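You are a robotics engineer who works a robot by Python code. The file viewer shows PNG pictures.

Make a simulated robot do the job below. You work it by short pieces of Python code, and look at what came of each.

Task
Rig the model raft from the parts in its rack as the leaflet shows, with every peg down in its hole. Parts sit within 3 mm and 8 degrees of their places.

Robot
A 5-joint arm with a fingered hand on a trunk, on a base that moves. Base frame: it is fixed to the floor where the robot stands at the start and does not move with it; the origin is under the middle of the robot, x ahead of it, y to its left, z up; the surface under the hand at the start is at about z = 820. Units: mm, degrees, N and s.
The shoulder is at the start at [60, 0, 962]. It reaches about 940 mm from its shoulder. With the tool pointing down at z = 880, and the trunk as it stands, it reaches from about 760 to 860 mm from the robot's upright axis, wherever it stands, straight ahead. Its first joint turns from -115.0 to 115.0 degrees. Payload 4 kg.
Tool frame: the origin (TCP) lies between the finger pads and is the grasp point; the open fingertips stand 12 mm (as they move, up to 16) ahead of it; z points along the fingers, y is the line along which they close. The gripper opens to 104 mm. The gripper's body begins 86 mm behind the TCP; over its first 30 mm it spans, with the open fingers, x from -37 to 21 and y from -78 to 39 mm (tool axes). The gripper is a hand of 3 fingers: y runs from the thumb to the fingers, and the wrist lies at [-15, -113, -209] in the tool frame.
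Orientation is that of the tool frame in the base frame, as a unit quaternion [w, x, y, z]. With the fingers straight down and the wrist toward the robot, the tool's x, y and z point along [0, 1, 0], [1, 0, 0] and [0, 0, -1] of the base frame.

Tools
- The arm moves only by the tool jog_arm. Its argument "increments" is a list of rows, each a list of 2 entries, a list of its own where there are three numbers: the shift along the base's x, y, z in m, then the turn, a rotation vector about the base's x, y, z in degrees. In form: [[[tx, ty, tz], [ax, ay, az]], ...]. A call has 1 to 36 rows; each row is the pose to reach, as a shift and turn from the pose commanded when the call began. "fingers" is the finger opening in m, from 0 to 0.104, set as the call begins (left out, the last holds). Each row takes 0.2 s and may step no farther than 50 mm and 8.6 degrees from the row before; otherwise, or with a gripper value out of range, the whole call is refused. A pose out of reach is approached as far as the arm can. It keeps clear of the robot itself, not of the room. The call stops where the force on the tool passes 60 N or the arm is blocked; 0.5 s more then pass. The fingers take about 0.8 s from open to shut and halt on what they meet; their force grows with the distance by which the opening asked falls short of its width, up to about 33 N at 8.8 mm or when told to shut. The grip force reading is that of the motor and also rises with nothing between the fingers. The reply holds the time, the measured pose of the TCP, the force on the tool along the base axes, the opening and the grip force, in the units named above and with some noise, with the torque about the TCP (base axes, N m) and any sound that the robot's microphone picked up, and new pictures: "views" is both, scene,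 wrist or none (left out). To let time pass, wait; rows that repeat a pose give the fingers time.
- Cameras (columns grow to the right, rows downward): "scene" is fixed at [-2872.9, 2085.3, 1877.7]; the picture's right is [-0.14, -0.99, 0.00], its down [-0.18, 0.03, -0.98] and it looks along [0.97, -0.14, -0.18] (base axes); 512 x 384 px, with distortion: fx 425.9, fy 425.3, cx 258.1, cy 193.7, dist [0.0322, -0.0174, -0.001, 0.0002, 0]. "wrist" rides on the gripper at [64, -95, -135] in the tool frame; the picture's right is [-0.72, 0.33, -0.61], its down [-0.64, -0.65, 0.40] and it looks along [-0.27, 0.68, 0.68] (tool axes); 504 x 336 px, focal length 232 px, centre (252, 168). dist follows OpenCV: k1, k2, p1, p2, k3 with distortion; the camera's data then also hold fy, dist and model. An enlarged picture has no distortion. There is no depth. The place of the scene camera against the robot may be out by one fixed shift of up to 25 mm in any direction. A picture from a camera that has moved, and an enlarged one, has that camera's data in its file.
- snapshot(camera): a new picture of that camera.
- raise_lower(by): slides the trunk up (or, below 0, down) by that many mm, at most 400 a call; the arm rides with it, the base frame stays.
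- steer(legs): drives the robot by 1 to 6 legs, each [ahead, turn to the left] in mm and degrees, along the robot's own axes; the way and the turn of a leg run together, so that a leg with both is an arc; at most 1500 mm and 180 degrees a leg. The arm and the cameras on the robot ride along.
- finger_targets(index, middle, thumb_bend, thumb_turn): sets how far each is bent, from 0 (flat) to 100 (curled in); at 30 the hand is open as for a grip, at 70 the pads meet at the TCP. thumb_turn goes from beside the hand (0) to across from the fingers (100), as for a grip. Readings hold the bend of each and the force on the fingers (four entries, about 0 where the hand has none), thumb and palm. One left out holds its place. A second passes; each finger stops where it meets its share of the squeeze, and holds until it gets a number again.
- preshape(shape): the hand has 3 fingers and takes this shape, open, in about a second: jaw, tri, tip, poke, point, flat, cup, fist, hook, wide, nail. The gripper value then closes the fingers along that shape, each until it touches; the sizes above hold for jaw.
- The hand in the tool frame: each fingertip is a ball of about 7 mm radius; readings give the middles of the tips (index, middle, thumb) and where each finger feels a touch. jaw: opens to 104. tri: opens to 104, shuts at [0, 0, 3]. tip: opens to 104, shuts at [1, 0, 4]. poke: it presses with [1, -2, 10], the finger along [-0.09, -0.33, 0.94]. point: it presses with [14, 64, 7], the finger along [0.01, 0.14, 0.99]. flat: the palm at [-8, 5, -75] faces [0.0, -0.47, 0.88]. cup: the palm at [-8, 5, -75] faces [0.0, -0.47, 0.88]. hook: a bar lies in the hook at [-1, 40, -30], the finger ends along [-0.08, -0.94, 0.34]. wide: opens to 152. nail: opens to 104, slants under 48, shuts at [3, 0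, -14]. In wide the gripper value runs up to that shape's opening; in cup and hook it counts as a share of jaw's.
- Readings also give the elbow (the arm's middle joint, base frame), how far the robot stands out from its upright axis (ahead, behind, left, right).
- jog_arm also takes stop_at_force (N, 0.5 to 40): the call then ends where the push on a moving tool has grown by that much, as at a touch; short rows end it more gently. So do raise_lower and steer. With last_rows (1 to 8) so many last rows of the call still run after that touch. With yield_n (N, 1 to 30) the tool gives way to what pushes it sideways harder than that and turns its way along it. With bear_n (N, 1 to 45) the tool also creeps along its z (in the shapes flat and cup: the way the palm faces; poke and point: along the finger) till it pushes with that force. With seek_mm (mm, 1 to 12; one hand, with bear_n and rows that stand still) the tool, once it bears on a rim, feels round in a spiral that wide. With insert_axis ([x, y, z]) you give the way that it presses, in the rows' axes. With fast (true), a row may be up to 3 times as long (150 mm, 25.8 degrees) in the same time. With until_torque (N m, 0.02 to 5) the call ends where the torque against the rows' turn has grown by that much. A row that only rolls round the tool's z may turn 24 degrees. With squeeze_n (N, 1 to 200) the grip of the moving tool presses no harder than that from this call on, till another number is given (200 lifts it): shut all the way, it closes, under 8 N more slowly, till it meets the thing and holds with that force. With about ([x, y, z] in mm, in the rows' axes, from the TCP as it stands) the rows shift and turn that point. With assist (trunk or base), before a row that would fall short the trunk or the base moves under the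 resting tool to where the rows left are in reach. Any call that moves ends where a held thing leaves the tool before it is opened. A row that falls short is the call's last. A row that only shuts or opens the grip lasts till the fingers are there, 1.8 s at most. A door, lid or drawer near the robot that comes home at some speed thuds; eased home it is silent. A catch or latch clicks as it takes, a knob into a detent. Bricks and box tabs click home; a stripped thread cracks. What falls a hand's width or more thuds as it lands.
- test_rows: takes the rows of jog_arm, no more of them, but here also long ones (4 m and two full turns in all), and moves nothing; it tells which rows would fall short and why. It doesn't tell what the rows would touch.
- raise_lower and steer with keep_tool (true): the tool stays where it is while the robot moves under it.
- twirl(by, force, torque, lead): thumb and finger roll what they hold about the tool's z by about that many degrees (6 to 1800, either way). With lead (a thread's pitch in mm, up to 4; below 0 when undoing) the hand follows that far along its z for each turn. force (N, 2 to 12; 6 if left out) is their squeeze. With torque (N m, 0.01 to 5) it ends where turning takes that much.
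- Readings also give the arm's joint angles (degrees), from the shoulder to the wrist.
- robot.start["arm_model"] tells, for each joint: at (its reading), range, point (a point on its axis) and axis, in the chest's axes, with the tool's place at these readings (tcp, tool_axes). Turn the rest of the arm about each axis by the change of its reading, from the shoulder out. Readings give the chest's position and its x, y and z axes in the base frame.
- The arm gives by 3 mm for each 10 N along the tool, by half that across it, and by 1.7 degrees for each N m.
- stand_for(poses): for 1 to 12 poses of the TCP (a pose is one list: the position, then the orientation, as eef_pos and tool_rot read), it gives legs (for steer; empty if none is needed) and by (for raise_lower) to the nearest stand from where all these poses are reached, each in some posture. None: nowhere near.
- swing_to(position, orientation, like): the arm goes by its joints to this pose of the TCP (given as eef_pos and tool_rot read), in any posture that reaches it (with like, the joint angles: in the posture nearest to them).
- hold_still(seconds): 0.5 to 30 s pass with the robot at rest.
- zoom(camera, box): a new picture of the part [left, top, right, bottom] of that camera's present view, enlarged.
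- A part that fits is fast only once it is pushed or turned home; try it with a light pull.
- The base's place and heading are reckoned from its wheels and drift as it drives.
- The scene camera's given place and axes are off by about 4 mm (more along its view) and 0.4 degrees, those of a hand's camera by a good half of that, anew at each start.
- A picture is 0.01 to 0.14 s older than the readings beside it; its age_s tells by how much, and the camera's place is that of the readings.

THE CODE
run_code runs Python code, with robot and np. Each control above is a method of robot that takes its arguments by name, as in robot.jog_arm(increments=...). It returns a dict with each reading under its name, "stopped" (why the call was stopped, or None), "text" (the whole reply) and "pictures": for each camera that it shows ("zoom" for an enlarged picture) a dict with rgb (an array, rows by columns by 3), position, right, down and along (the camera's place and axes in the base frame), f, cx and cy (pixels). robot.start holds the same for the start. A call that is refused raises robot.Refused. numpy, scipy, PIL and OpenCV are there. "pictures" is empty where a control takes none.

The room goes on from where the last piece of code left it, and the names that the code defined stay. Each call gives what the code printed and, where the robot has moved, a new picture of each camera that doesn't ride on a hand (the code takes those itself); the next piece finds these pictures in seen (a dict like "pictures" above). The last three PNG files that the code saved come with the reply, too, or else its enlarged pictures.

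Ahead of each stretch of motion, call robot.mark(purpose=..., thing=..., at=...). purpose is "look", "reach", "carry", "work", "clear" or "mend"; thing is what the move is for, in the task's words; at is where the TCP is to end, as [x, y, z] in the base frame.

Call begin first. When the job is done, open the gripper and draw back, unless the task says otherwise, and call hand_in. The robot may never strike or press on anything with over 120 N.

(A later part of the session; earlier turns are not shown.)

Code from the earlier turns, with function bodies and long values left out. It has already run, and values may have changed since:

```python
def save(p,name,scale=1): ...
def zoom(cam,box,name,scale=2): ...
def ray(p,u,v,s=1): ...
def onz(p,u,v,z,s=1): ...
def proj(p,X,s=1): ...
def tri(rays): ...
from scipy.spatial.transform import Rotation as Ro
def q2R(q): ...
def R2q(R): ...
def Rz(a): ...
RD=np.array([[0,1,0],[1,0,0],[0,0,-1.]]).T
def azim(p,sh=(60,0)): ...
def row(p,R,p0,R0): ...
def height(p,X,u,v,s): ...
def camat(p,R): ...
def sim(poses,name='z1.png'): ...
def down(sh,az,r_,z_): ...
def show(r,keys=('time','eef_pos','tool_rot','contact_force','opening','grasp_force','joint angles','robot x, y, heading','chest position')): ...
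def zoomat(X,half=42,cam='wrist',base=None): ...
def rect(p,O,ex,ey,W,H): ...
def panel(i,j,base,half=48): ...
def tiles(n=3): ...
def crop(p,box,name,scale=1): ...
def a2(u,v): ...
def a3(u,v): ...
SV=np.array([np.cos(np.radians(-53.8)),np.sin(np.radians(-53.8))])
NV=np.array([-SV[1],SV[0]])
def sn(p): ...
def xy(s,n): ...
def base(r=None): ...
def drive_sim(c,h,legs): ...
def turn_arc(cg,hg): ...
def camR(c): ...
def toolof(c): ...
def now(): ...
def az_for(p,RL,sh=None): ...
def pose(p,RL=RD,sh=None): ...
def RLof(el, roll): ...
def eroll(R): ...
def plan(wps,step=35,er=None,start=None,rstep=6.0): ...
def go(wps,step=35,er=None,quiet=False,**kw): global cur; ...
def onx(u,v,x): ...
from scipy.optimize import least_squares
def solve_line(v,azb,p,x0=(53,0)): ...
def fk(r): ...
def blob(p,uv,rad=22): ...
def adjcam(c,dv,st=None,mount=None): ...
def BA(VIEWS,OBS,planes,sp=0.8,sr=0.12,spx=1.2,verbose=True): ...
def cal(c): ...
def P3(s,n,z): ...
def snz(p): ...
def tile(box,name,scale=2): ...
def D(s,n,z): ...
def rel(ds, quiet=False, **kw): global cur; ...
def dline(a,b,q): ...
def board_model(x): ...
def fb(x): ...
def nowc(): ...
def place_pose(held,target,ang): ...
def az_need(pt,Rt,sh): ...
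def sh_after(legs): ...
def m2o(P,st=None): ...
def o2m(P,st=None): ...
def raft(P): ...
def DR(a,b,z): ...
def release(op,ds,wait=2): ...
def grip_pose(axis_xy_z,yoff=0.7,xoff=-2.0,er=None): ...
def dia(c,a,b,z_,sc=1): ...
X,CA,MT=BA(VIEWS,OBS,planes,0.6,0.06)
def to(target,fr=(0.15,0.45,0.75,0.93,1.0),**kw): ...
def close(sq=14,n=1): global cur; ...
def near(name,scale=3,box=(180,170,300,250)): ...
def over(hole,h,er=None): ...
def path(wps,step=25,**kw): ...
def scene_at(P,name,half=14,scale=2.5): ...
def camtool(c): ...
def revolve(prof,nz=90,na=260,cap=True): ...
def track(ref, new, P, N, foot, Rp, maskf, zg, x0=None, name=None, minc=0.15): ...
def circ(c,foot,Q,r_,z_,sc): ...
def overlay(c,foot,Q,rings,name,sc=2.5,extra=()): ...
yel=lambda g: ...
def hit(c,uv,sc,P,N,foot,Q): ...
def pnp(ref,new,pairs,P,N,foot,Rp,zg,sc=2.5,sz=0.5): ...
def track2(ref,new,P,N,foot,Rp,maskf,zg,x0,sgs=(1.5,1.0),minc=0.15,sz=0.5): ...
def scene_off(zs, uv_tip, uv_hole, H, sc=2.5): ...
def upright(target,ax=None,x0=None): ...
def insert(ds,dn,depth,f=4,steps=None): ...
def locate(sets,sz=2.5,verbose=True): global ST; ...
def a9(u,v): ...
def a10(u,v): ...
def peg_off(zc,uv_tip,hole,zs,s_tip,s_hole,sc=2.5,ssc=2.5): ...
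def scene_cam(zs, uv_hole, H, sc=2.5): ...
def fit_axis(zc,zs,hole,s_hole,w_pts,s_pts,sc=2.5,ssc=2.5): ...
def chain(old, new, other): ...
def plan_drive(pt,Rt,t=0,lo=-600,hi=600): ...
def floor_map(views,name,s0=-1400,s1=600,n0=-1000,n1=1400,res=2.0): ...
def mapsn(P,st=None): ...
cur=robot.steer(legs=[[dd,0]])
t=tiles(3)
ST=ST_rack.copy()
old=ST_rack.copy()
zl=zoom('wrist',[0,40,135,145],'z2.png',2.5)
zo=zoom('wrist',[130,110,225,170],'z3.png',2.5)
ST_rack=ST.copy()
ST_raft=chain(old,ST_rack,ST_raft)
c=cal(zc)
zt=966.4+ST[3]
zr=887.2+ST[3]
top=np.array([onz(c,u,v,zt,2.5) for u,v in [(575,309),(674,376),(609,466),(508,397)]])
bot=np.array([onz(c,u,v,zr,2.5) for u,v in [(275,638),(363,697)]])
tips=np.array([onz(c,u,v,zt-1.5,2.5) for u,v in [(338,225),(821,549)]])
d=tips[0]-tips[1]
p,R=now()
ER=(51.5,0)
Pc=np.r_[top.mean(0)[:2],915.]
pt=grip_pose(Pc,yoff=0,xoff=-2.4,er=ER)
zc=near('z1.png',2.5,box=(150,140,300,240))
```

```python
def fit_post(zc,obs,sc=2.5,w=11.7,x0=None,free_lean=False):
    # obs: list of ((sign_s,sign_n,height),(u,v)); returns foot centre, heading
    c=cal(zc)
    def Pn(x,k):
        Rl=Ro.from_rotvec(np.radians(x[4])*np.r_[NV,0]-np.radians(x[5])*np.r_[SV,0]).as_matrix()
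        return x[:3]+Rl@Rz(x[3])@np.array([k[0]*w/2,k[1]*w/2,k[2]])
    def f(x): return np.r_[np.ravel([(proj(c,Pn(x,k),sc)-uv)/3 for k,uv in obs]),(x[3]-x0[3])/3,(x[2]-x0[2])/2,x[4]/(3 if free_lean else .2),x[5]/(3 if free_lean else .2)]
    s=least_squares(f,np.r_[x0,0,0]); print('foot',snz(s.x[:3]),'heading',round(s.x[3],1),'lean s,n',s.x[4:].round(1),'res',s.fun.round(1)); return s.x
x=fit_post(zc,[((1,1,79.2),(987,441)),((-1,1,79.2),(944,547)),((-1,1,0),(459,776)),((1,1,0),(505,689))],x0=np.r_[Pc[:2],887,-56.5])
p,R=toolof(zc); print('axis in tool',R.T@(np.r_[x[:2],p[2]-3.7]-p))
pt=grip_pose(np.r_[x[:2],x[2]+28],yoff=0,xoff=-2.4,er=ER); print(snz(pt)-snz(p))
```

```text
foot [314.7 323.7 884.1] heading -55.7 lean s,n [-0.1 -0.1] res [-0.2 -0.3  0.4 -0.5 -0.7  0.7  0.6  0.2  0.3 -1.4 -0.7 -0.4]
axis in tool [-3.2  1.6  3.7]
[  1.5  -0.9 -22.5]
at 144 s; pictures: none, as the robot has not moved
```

```python
rel([D(0.2,-0.1,-5),D(0.4,-0.2,-14),D(0.5,-0.2,-20.5),D(0.5,-0.2,-21)],fingers=0.024,stop_at_force=5)
zc=near('z1.png',2.5,box=(165,160,285,240)); print(cur['fingertips'],cur['bend'])
cur=robot.finger_targets(index=68.2,middle=68.2,thumb_bend=67.2); show(cur,('time','contact_force','opening','grasp_force','finger forces','fingertips','bend'))
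zc2=near('z2.png',2.5,box=(165,160,285,240))
```

```text
stopped: None | time=145.8 contact_force=[0.3, 0.3, -0.8] opening=21.9 grasp_force=0.0 finger forces=[0.0, 0.1, 0.0, 0.0, 0.1, 0.0]
   tool snz [312.6 325.6 918.5] moved [ -0.6  -1.4 -19.8] az/el/roll [-55.34, 51.88, 0.08]
[[6.5, 18.6, 3.5], [-10.3, 18.6, 3.2], [-0.6, -19.0, 2.6]] [61.0, 61.0, 62.0, 100.0]
stopped: None | time=147.1 contact_force=[2.0, -3.0, -0.2] opening=8.7 grasp_force=4.1 finger forces=[3.5, 3.0, 0.1, 0.0, 2.4, 0.1] fingertips=[[5.3, 10.6, 3.9], [-10.5, 9.6, 3.2], [-0.2, -12.9, 2.5]] bend=[68.0, 68.0, 66.0, 100.0]
at 147 s; pictures: scene, z1.png, z2.png
```

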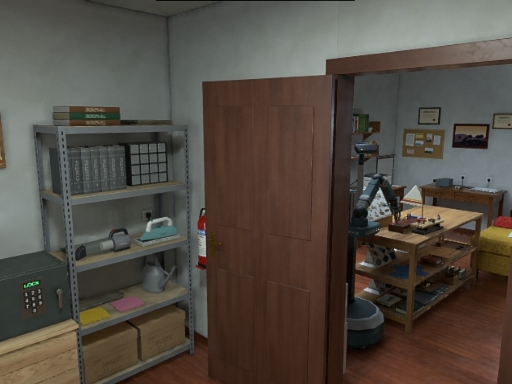

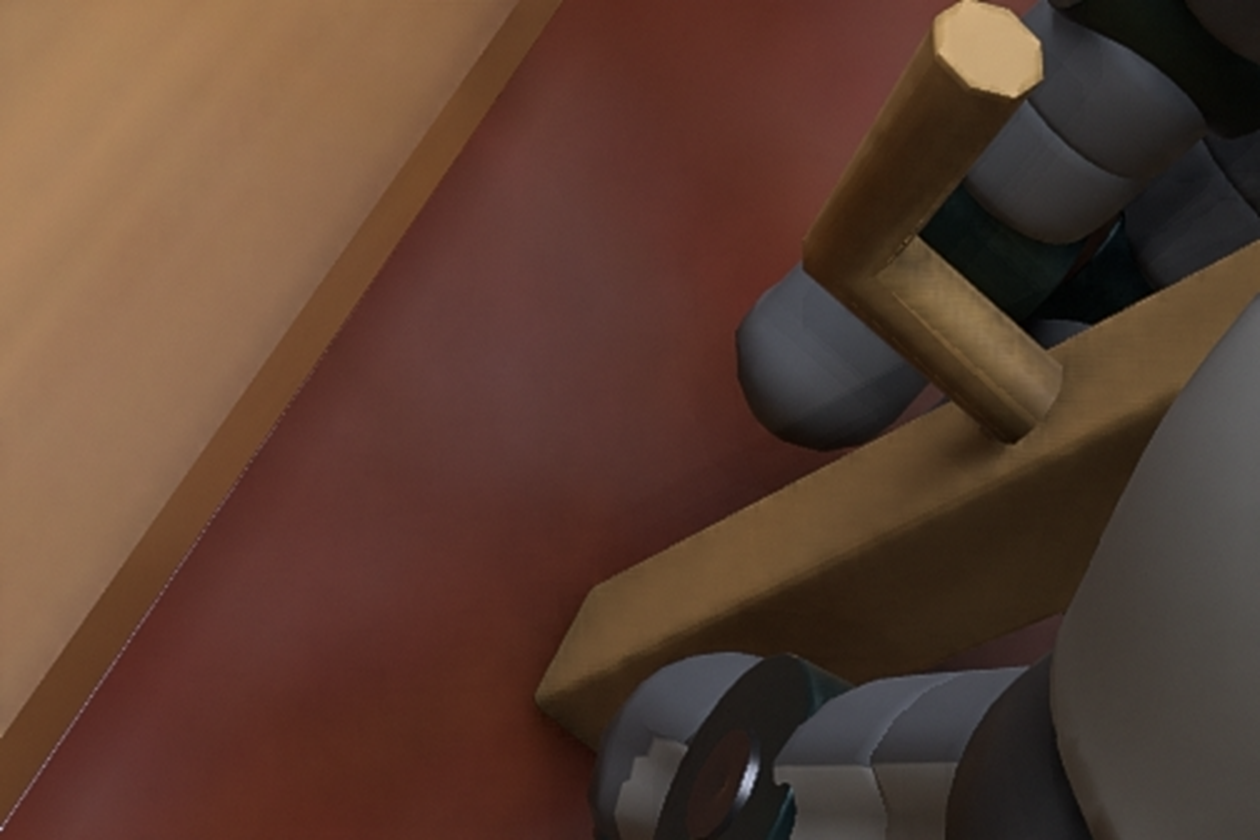

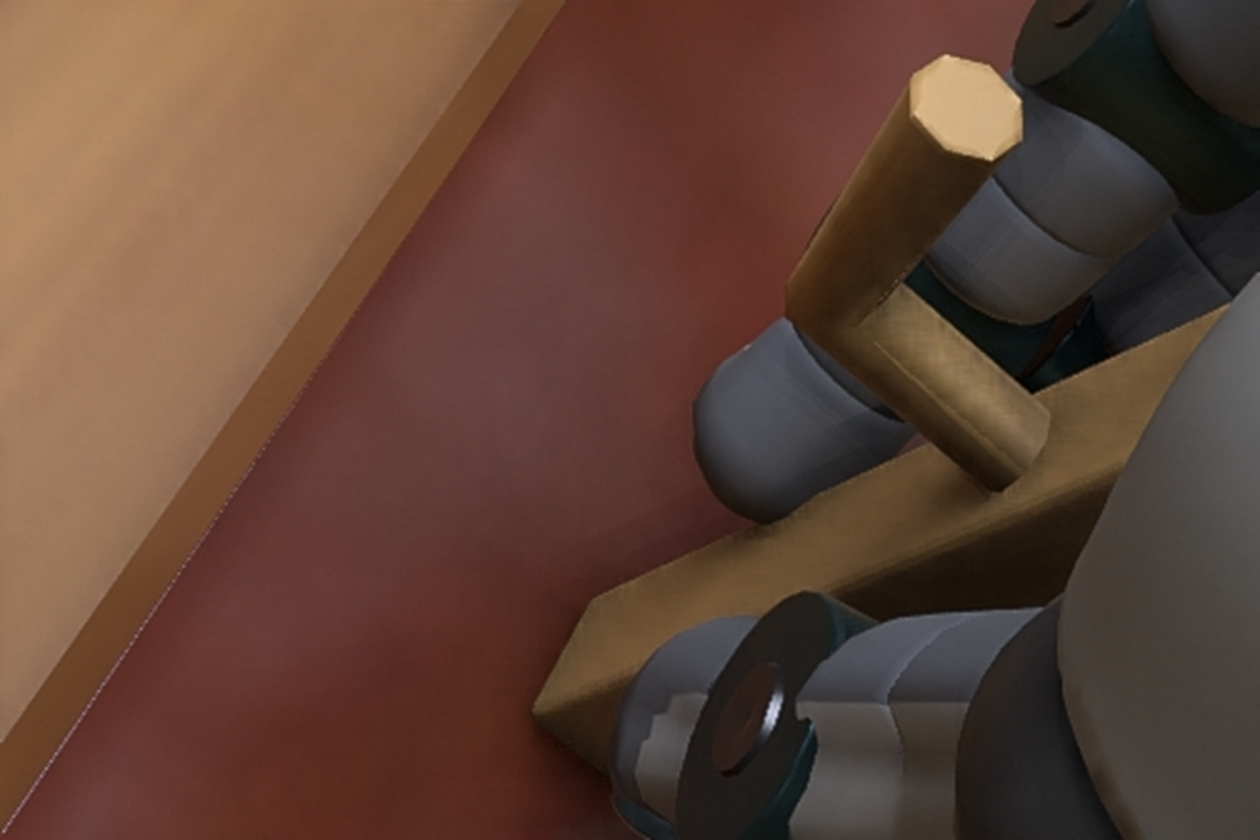

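```python
robot.mark(purpose='carry',thing='cross',at=[float(x) for x in m2o(X['hCross'],ST_raft)+[0,0,31]])
rel([D(1.5,0,0),D(2.6,0,0),D(2.6,0,0.5),D(2.6,0,3),D(2.6,0,7),D(2.6,0,9)],stop_at_force=6)
zc3=near('z1.png',2.5,box=(165,160,285,240)); print(cur['fingertips'],cur['bend'])
zs=scene_at(Pc,'z2.png',half=14)
```

```text
stopped: None | time=148.9 contact_force=[0.2, 0.6, -2.6] opening=6.3 grasp_force=3.5 finger forces=[1.8, 2.1, 0.0, 0.0, 3.1, 0.0]
   tool snz [315.7 325.2 926.9] moved [ 2.1 -0.4  9. ] az/el/roll [-55.33, 51.58, -0.26]
[[5.5, 7.7, 4.3], [-10.8, 10.5, 4.7], [-0.6, -12.0, 2.1]] [69.0, 67.0, 67.0, 100.0]
at 149 s; pictures: scene, z1.png, z2.png
```

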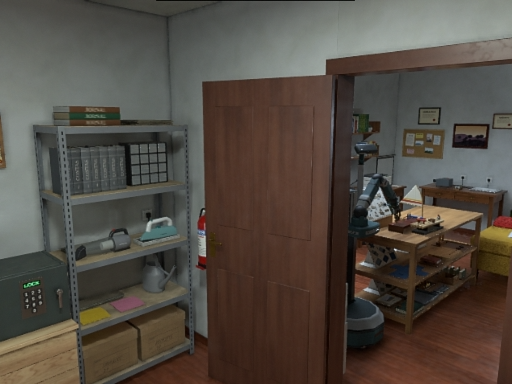

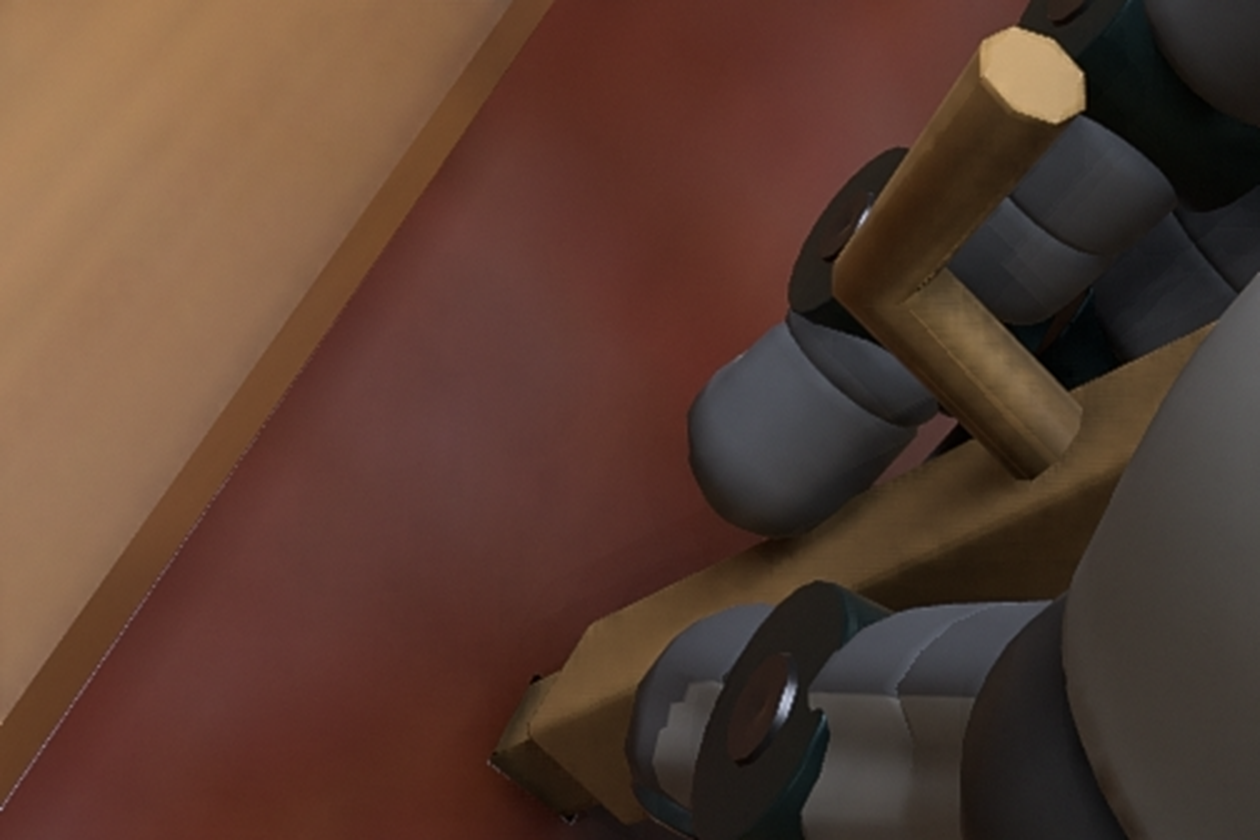

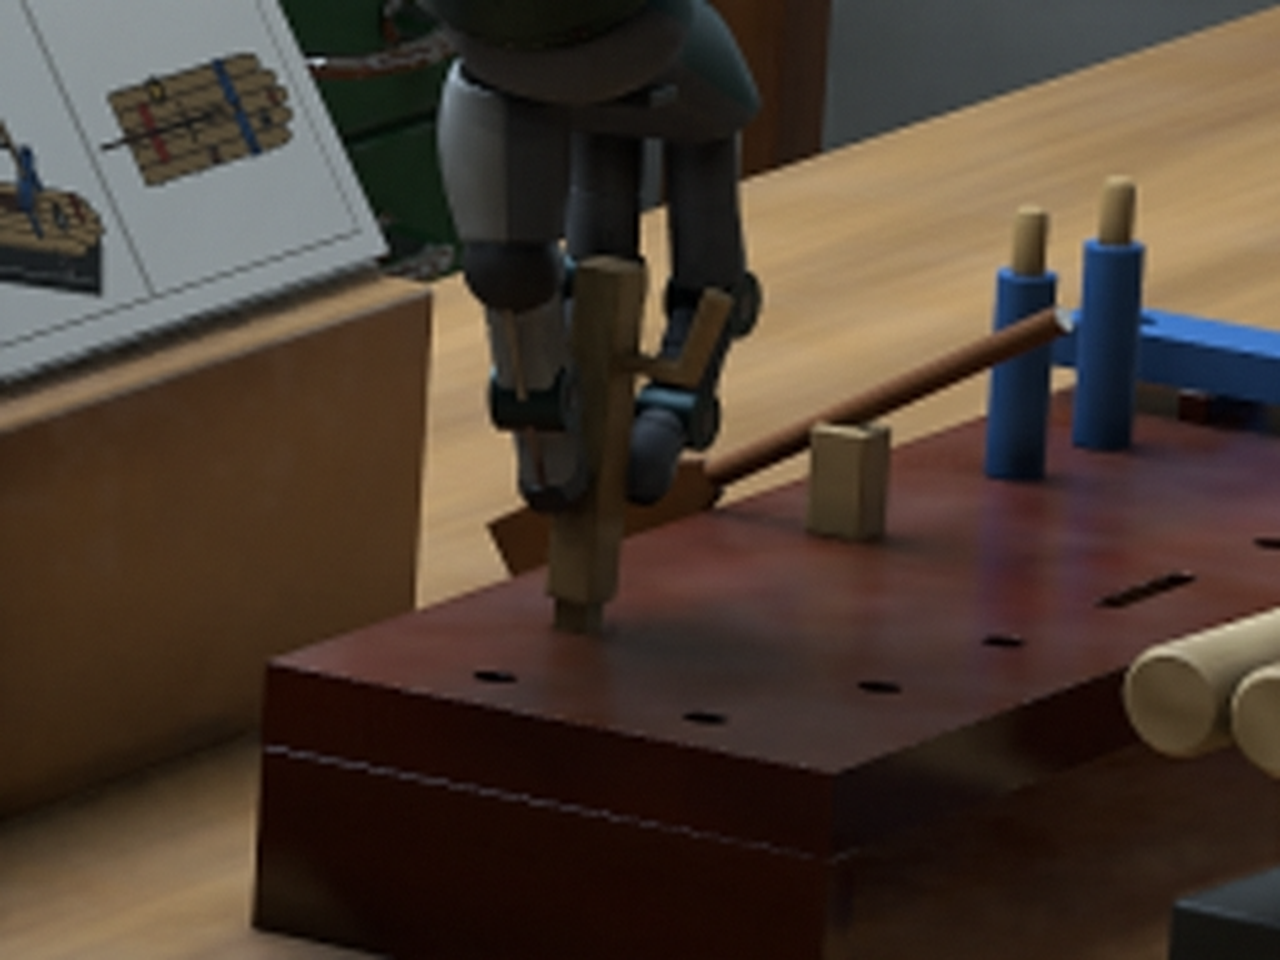

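```python
def fit_body(views,x0,prior=(50,50,2,30,10,10)):
    # views: list of (cam, scale, [(model point,(u,v))], sigma); x = foot xyz, heading, lean to +s, lean to +n
    def Rb(x): return Ro.from_rotvec(np.radians(x[4])*np.r_[NV,0]-np.radians(x[5])*np.r_[SV,0]).as_matrix()@Rz(x[3])
    def f(x): return np.r_[np.concatenate([np.ravel([(proj(c,x[:3]+Rb(x)@np.array(m,float),sc)-uv)/sg for m,uv in ob]) for c,sc,ob,sg in views]),(x-x0)/np.array(prior)]
    s=least_squares(f,x0); x=s.x; cov=np.sqrt(np.diag(np.linalg.inv(s.jac.T@s.jac)))
    print('foot',snz(x[:3]),'heading',round(x[3],1),'lean s,n',x[4:].round(1),'+-',cov.round(1),'res',s.fun[:-6].round(1)); return x,Rb(x)
h=5.85
x0=np.r_[Pc[:2],887,-56.5,0,0]
xa,Ra=fit_body([(cal(zc),2.5,[((0,27.6,77.8),(989,48)),((-h,h,0),(534,700)),((h,h,0),(596,586)),((0,h,58),(1034,397))],3)],x0,prior=(50,50,2,3,.5,.5))
p,R=toolof(zc); print('foot in tool',R.T@(xa[:3]-p))
o,d=ray(cal(zc),1034,397,2.5); 
# arm root: on the +n face
k=((xa[:3]+Ra@[0,h,0]-o)@Ra[:,1])/(d@Ra[:,1]); root=Ra.T@(o+k*d-xa[:3]); print(root)
k=((xa[:3]-o)@Ra[:,0])/(d@Ra[:,0])
o,d=ray(cal(zc),989,48,2.5); k=((xa[:3]-o)@Ra[:,0])/(d@Ra[:,0]); tipm=Ra.T@(o+k*d-xa[:3]); print(tipm)
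for z_,pts,zz in [(zc2,[(966,107),(532,712),(591,600),(1022,443)],887),(zc3,[(1033,75),(527,727),(591,622),(1052,432)],895.5)]:
    x0=np.r_[Pc[:2],zz+xa[2]-887,-56.5,0,0]
    x,Rb=fit_body([(cal(z_),2.5,list(zip([tipm,(-h,h,0),(h,h,0),root],pts)),3)],x0,prior=(50,50,1,30,5,3))
    p,R=toolof(z_); ft=R.T@(x[:3]-p); ax=R.T@Rb[:,2]; print('axis at tips',ft+ax*(3.7-ft[2])/ax[2])
```

```text
foot [313.7 323.  885.3] heading -55.6 lean s,n [0.  0.3] +- [0.2 0.7 1.  0.9 0.3 0.2] res [ 0.1 -0.3  0.1  0.3 -0.2 -0.5  0.1  0.4]
foot in tool [-2.6  0.6 33.3]
[ 0.2  5.9 57.9]
[ 0.  27.6 77.7]
foot [313.5 322.8 884.8] heading -54.6 lean s,n [-2.6  0.5] +- [0.2 0.6 0.8 0.9 0.3 0.2] res [ 0.2 -0.  -0.6  1.4  0.8 -1.4 -0.3 -0.1]
axis at tips [-2.7 -1.4  3.7]
foot [314.4 321.5 892.9] heading -58.6 lean s,n [ 1.1 -1.1] +- [0.2 0.6 0.8 1.  0.4 0.2] res [-0.1 -0.4 -0.3  1.1  0.3 -1.3  0.3  0.5]
axis at tips [-4.3 -0.6  3.7]
at 149 s; pictures: none, as the robot has not moved
```

```python
rel([D(-0.3,0.3,2),D(-0.5,0.5,6),D(-0.5,0.5,11),D(-0.5,0.5,18),D(-0.5,0.5,26)],stop_at_force=6)
zc=near('z1.png',2.5,box=(160,170,295,260)); print(cur['fingertips'],cur['bend'])
zs=scene_at(Pc+[0,0,20],'z2.png',half=14)
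```

```text
stopped: None | time=150.5 contact_force=[0.1, 0.3, -0.7] opening=9.1 grasp_force=3.3 finger forces=[0.0, 2.9, 0.1, 0.0, 2.9, 0.1]
   tool snz [316.4 326.3 951.7] moved [ 0.7  1.  24.8] az/el/roll [-55.13, 51.64, -0.11]
[[6.4, 10.7, 4.0], [-10.3, 8.8, 4.3], [-0.7, -13.1, 3.6]] [67.0, 69.0, 68.0, 100.0]
at 150 s; pictures: scene, z1.png, z2.png
```

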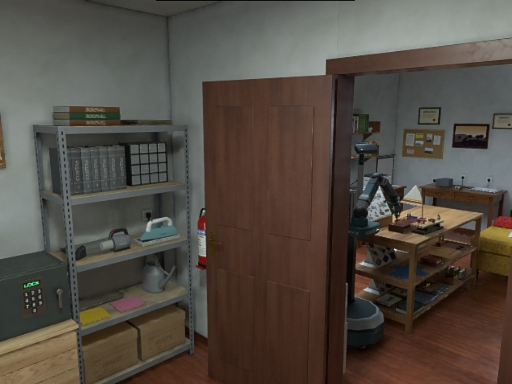

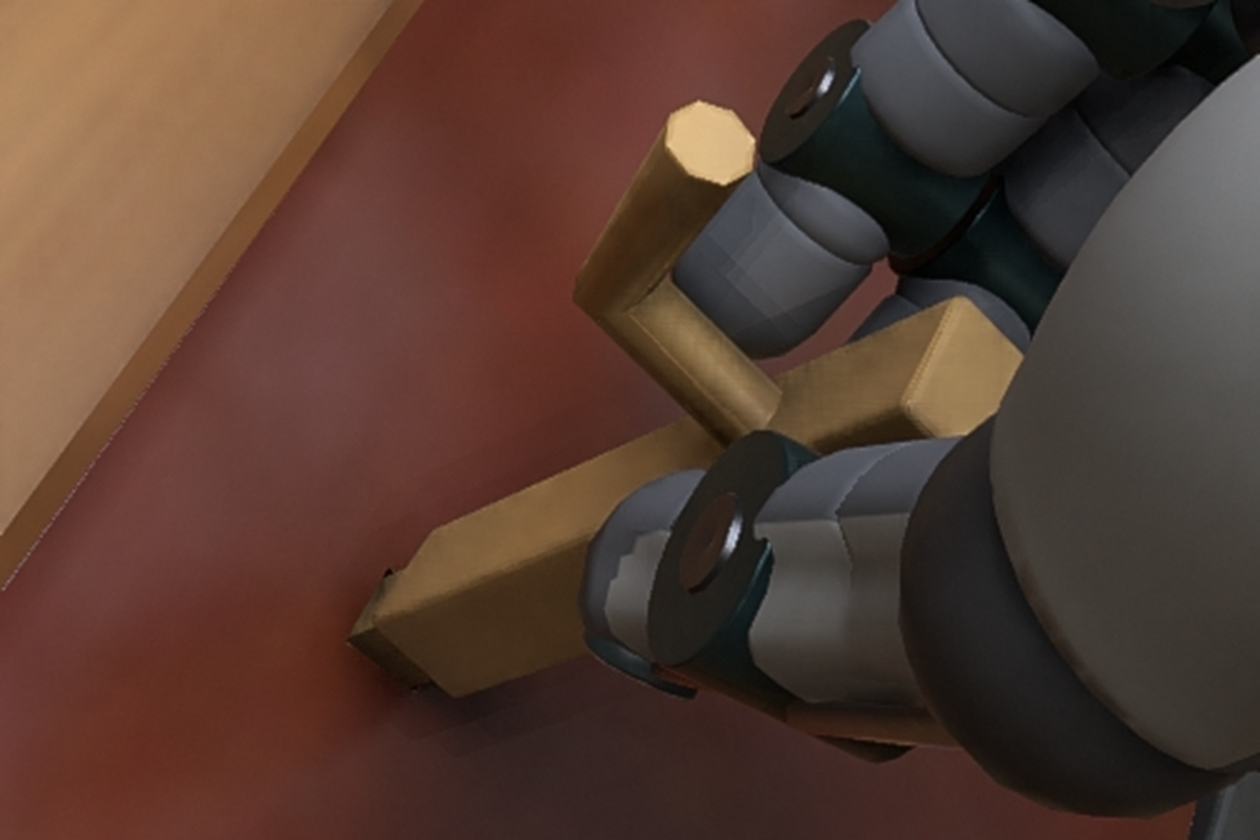

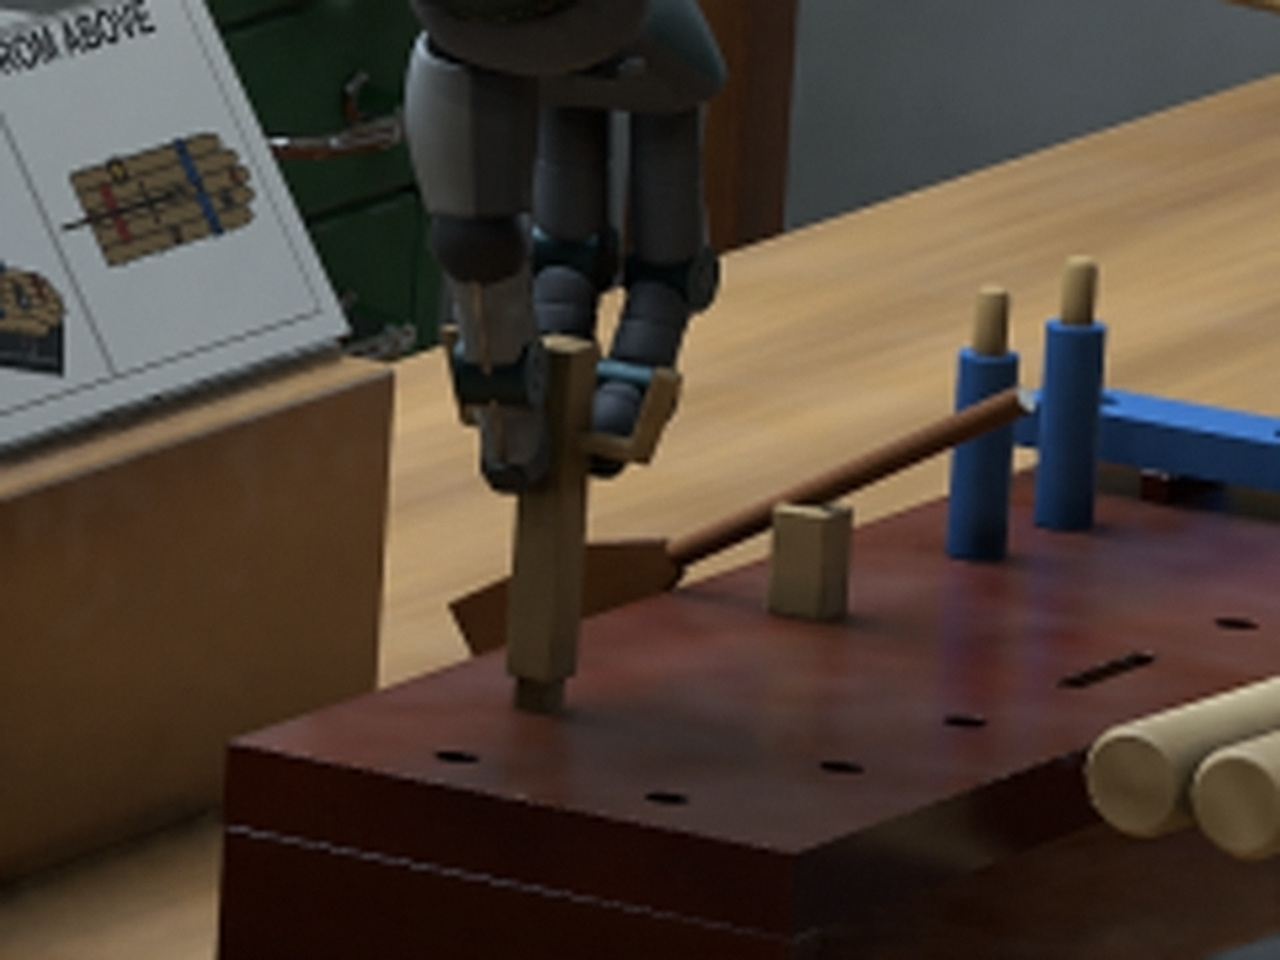

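```python
robot.mark(purpose='mend',thing='cross',at=[float(x) for x in now()[0]+D(-1.5,-1.5,-7)])
rel([D(-0.5,-0.5,-2),D(-1.2,-1.2,-5),D(-1.5,-1.5,-7)],stop_at_force=5)
cur=robot.preshape(shape='tip'); show(cur,('time','contact_force','opening','finger forces','fingertips','bend'))
zc=near('z1.png',2.5,box=(160,170,295,260))
zs=scene_at(Pc+[0,0,20],'z2.png',half=14)
w=robot.snapshot(camera='wrist')['pictures']['wrist']; save(w,'w.png',2)
```

```text
stopped: None | time=151.6 contact_force=[0.1, 0.6, 0.2] opening=8.2 grasp_force=0.6 finger forces=[0.5, 0.1, 0.0, 0.0, 0.7, 0.0]
   tool snz [314.8 324.3 947. ] moved [-1.6 -2.  -4.7] az/el/roll [-55.37, 51.44, -0.31]
stopped: None | time=152.5 contact_force=[-0.1, -0.2, -0.3] opening=95.6 finger forces=[0.0, 0.0, 0.1, 0.0, 0.1, 0.0] fingertips=[[1.6, 54.0, 4.3], [-8.9, -3.4, -45.4], [0.2, -57.2, 1.8]] bend=[33.0, 91.0, 33.0, 98.0]
at 153 s; pictures: scene, z1.png, z2.png, w.png
```

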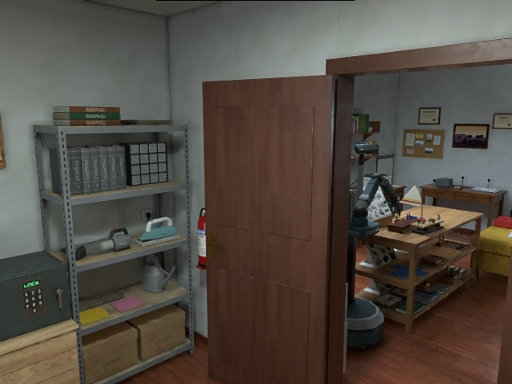

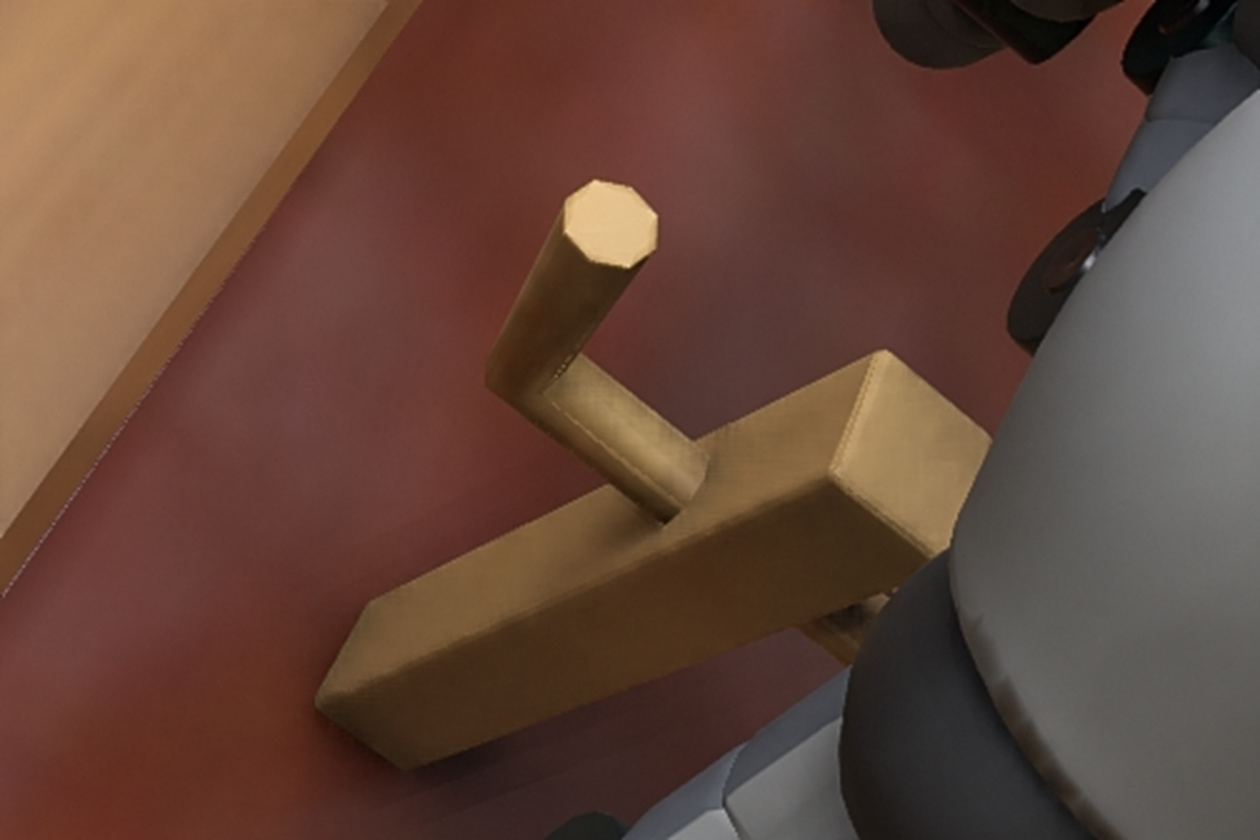

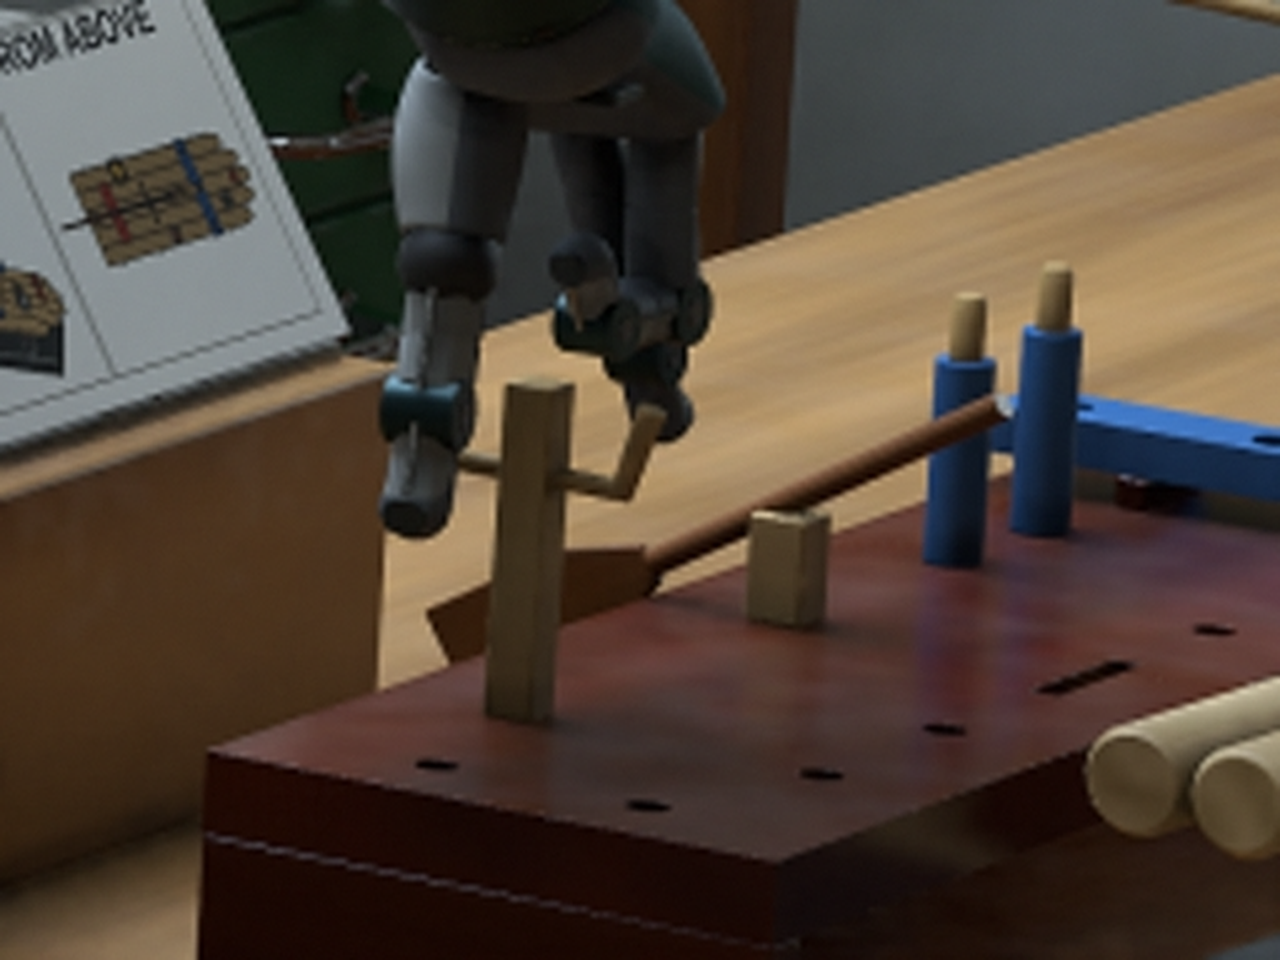

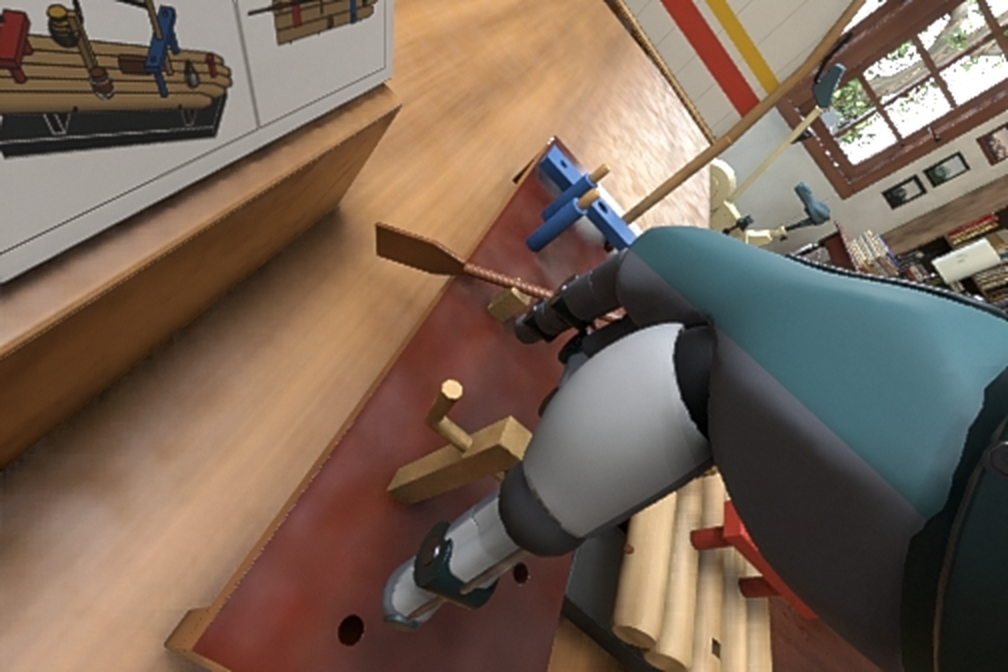

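```python
x0=np.r_[Pc[:2],886.3,-56.5,0,0]
xa,Ra=fit_body([(cal(zc),2.5,[(tipm,(611,223)),((-h,h,0),(314,702)),((h,h,0),(368,600)),((-h,-h,0),(405,771)),((h,h,79.2),(884,348)),((-h,h,79.2),(828,476)),(root,(685,484))],3)],x0,prior=(50,50,2,5,1,1))
p,R=toolof(zc); ft=R.T@(xa[:3]-p); ax=R.T@Ra[:,2]; print('foot in tool',ft,'axis at tips',ft+ax*(3.3-ft[2])/ax[2], eroll(R))
t=tiles(3); 
print({k:np.round(proj(cal(t),m2o(X[k],ST_rack))).tolist() for k in ['rAnchor','rBenchA','rBenchB','postATop','postBTop','blueF','blueM','rackFL']})
save(t,'w.png',1)
```

```text
foot [304.2 323.4 886.3] heading -55.6 lean s,n [-0.6  0.5] +- [0.2 0.6 1.  0.6 0.3 0.2] res [ 0.7  0.4 -1.5  0.2  0.8 -1.   0.6  0.5 -0.6 -0.7 -0.2 -0.3  0.2  0.9]
foot in tool [ -1.8 -12.   59.9] axis at tips [ -1.5 -11.2   3.3] (np.float64(-55.25235954347902), np.float64(51.50083769757661), -0.27504588649182266)
{'rAnchor': [791.0, 835.0], 'rBenchA': [546.0, 908.0], 'rBenchB': [697.0, 1004.0], 'postATop': [900.0, 284.0], 'postBTop': [915.0, 248.0], 'blueF': [853.0, 244.0], 'blueM': [910.0, 307.0], 'rackFL': [320.0, 926.0]}
at 153 s; pictures: w.png
```

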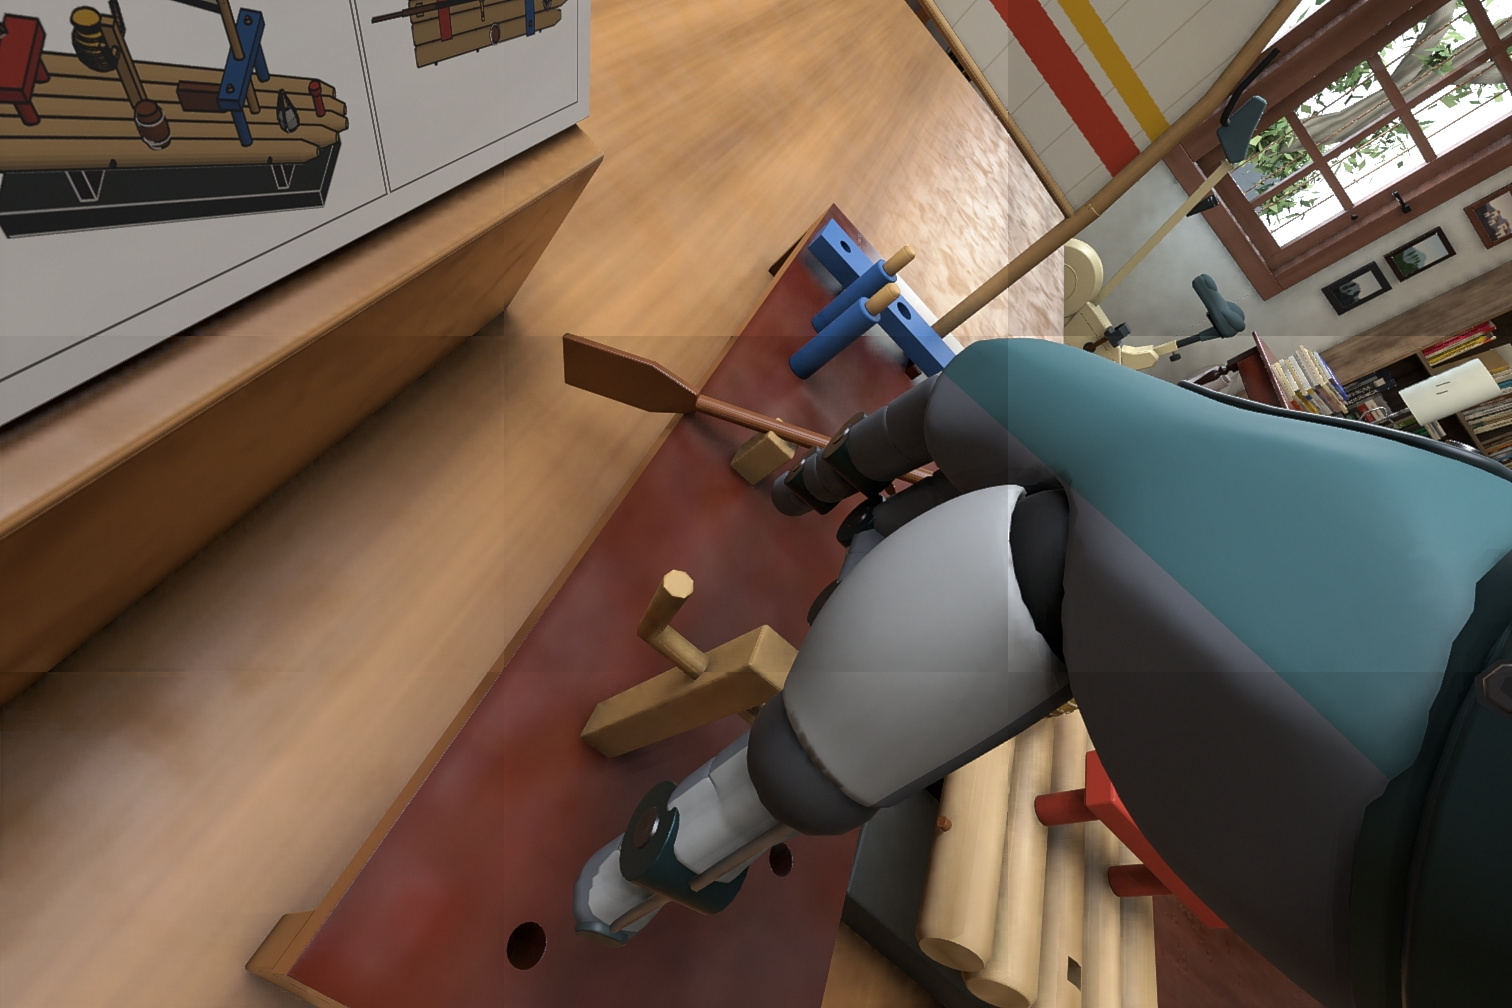

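```python
ST=ST_rack.copy()
locate([(t,{'rAnchor':(780.5,860),'rBenchA':(526,945),'postATop':(893,290),'postBTop':(909,252),'blueF':(845.5,245.5),'blueM':(903.5,308)},1)])
ST_rack=ST.copy()
d=R@np.array([-1.5-0.6,-11.2+0.5,0]); d[2]=0
robot.mark(purpose='mend',thing='cross',at=[float(x) for x in p+d])
rel([d*0.4,d*0.85,d,d],fingers=0.026)
zc=near('z1.png',2.5,box=(160,170,295,260)); print(cur['fingertips'],cur['bend'])
```

```text
stand [-8.14, -13.99, -1.21, -0.69] {'rAnchor': [2.2, -1.1], 'rBenchA': [-0.4, 0.4], 'postATop': [-0.3, -1.0], 'postBTop': [-1.6, -0.5], 'blueF': [0.2, 1.7], 'blueM': [0.8, 3.6]}
stopped: None | time=154.7 contact_force=[1.2, 0.1, 0.1] opening=36.9 grasp_force=0.0 finger forces=[0.0, 0.0, 0.1, 0.0, 0.0, 0.0]
   tool snz [302.4 322.1 946.3] moved [-12.2  -3.   -0.2] az/el/roll [-55.51, 51.41, -0.44]
[[0.4, 26.0, 4.3], [-9.0, -4.0, -47.1], [0.5, -25.9, 3.0]] [55.0, 93.0, 54.0, 100.0]
at 155 s; pictures: scene, z1.png
```

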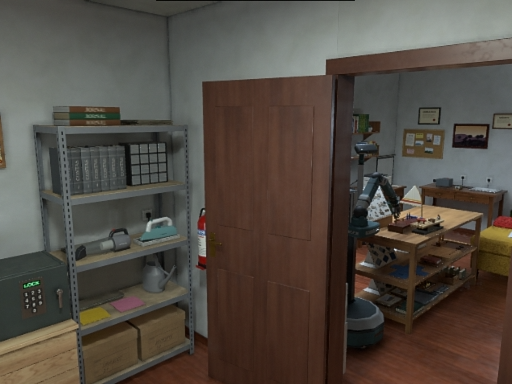

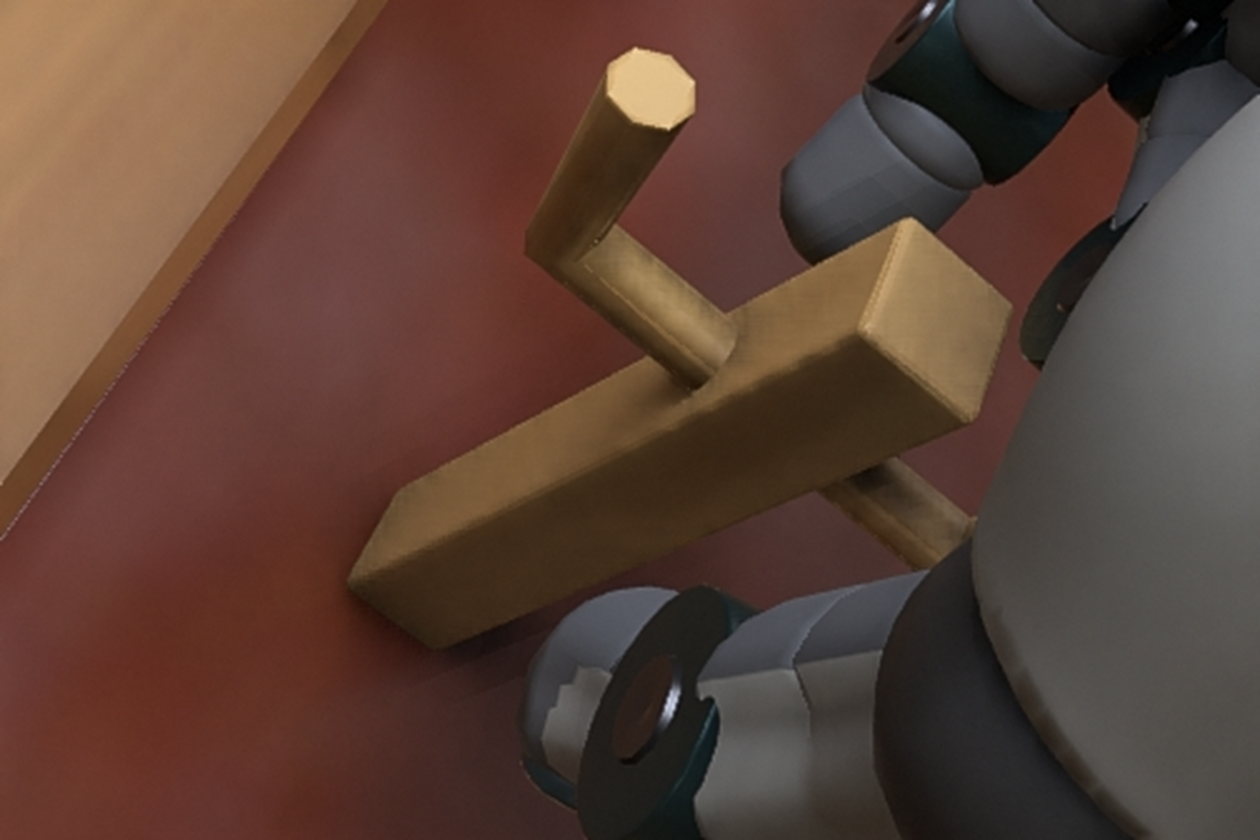

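```python
x0=np.r_[xa[:3],-55.6,0,0]
xa,Ra=fit_body([(cal(zc),2.5,[(tipm,(651,88)),((-h,h,0),(346,583)),((h,h,0),(398,489)),((-h,-h,0),(437,651)),((h,h,79.2),(909,215)),((-h,h,79.2),(858,333)),((h,-h,79.2),(1014,305)),((-h,-h,79.2),(971,424)),(root,(716,353))],3)],x0,prior=(50,50,2,5,1,1))
p,R=toolof(zc); ft=R.T@(xa[:3]-p); ax=R.T@Ra[:,2]; print('foot in tool',ft,'axis at tips',ft+ax*(3.3-ft[2])/ax[2], eroll(R))
r=robot.snapshot(camera='wrist'); print(r['text'][:600])
```

```text
foot [303.3 323.  886.2] heading -55.1 lean s,n [-0.5  0.1] +- [0.2 0.5 0.7 0.5 0.2 0.2] res [ 0.6  0.8 -0.8  0.4  0.7 -1.   0.1  0.5 -0.8 -0.9 -0.2 -1.2  0.2  0.4  0.3  0.5 -0.1  0.6]
foot in tool [ 1.2 -0.8 60.1] axis at tips [1.  0.3 3.3] (np.float64(-55.5197506221104), np.float64(51.41265201899183), -0.4492854149041517)
taken
at 155 s; pictures: none, as the robot has not moved
```

```python
rel([np.zeros(3)]*3,fingers=0.0,squeeze_n=9)
zc=near('z1.png',2.5,box=(160,170,295,260)); print(cur['fingertips'],cur['bend'])
```

```text
stopped: None | time=156.8 contact_force=[0.1, -0.4, 0.1] mean force=[0.03, -0.16, 0.08] opening=8.3 grasp_force=8.9 finger forces=[8.1, 0.1, 0.1, 0.0, 8.1, 0.0]
   tool snz [302.5 322.1 946.4] moved [ 0.1 -0.1  0. ] az/el/roll [-55.52, 51.39, -0.44]
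[[1.7, 9.9, 3.8], [-9.1, -3.7, -55.2], [-0.4, -11.9, 3.2]] [67.0, 98.0, 67.0, 100.0]
at 157 s; pictures: scene, z1.png
```

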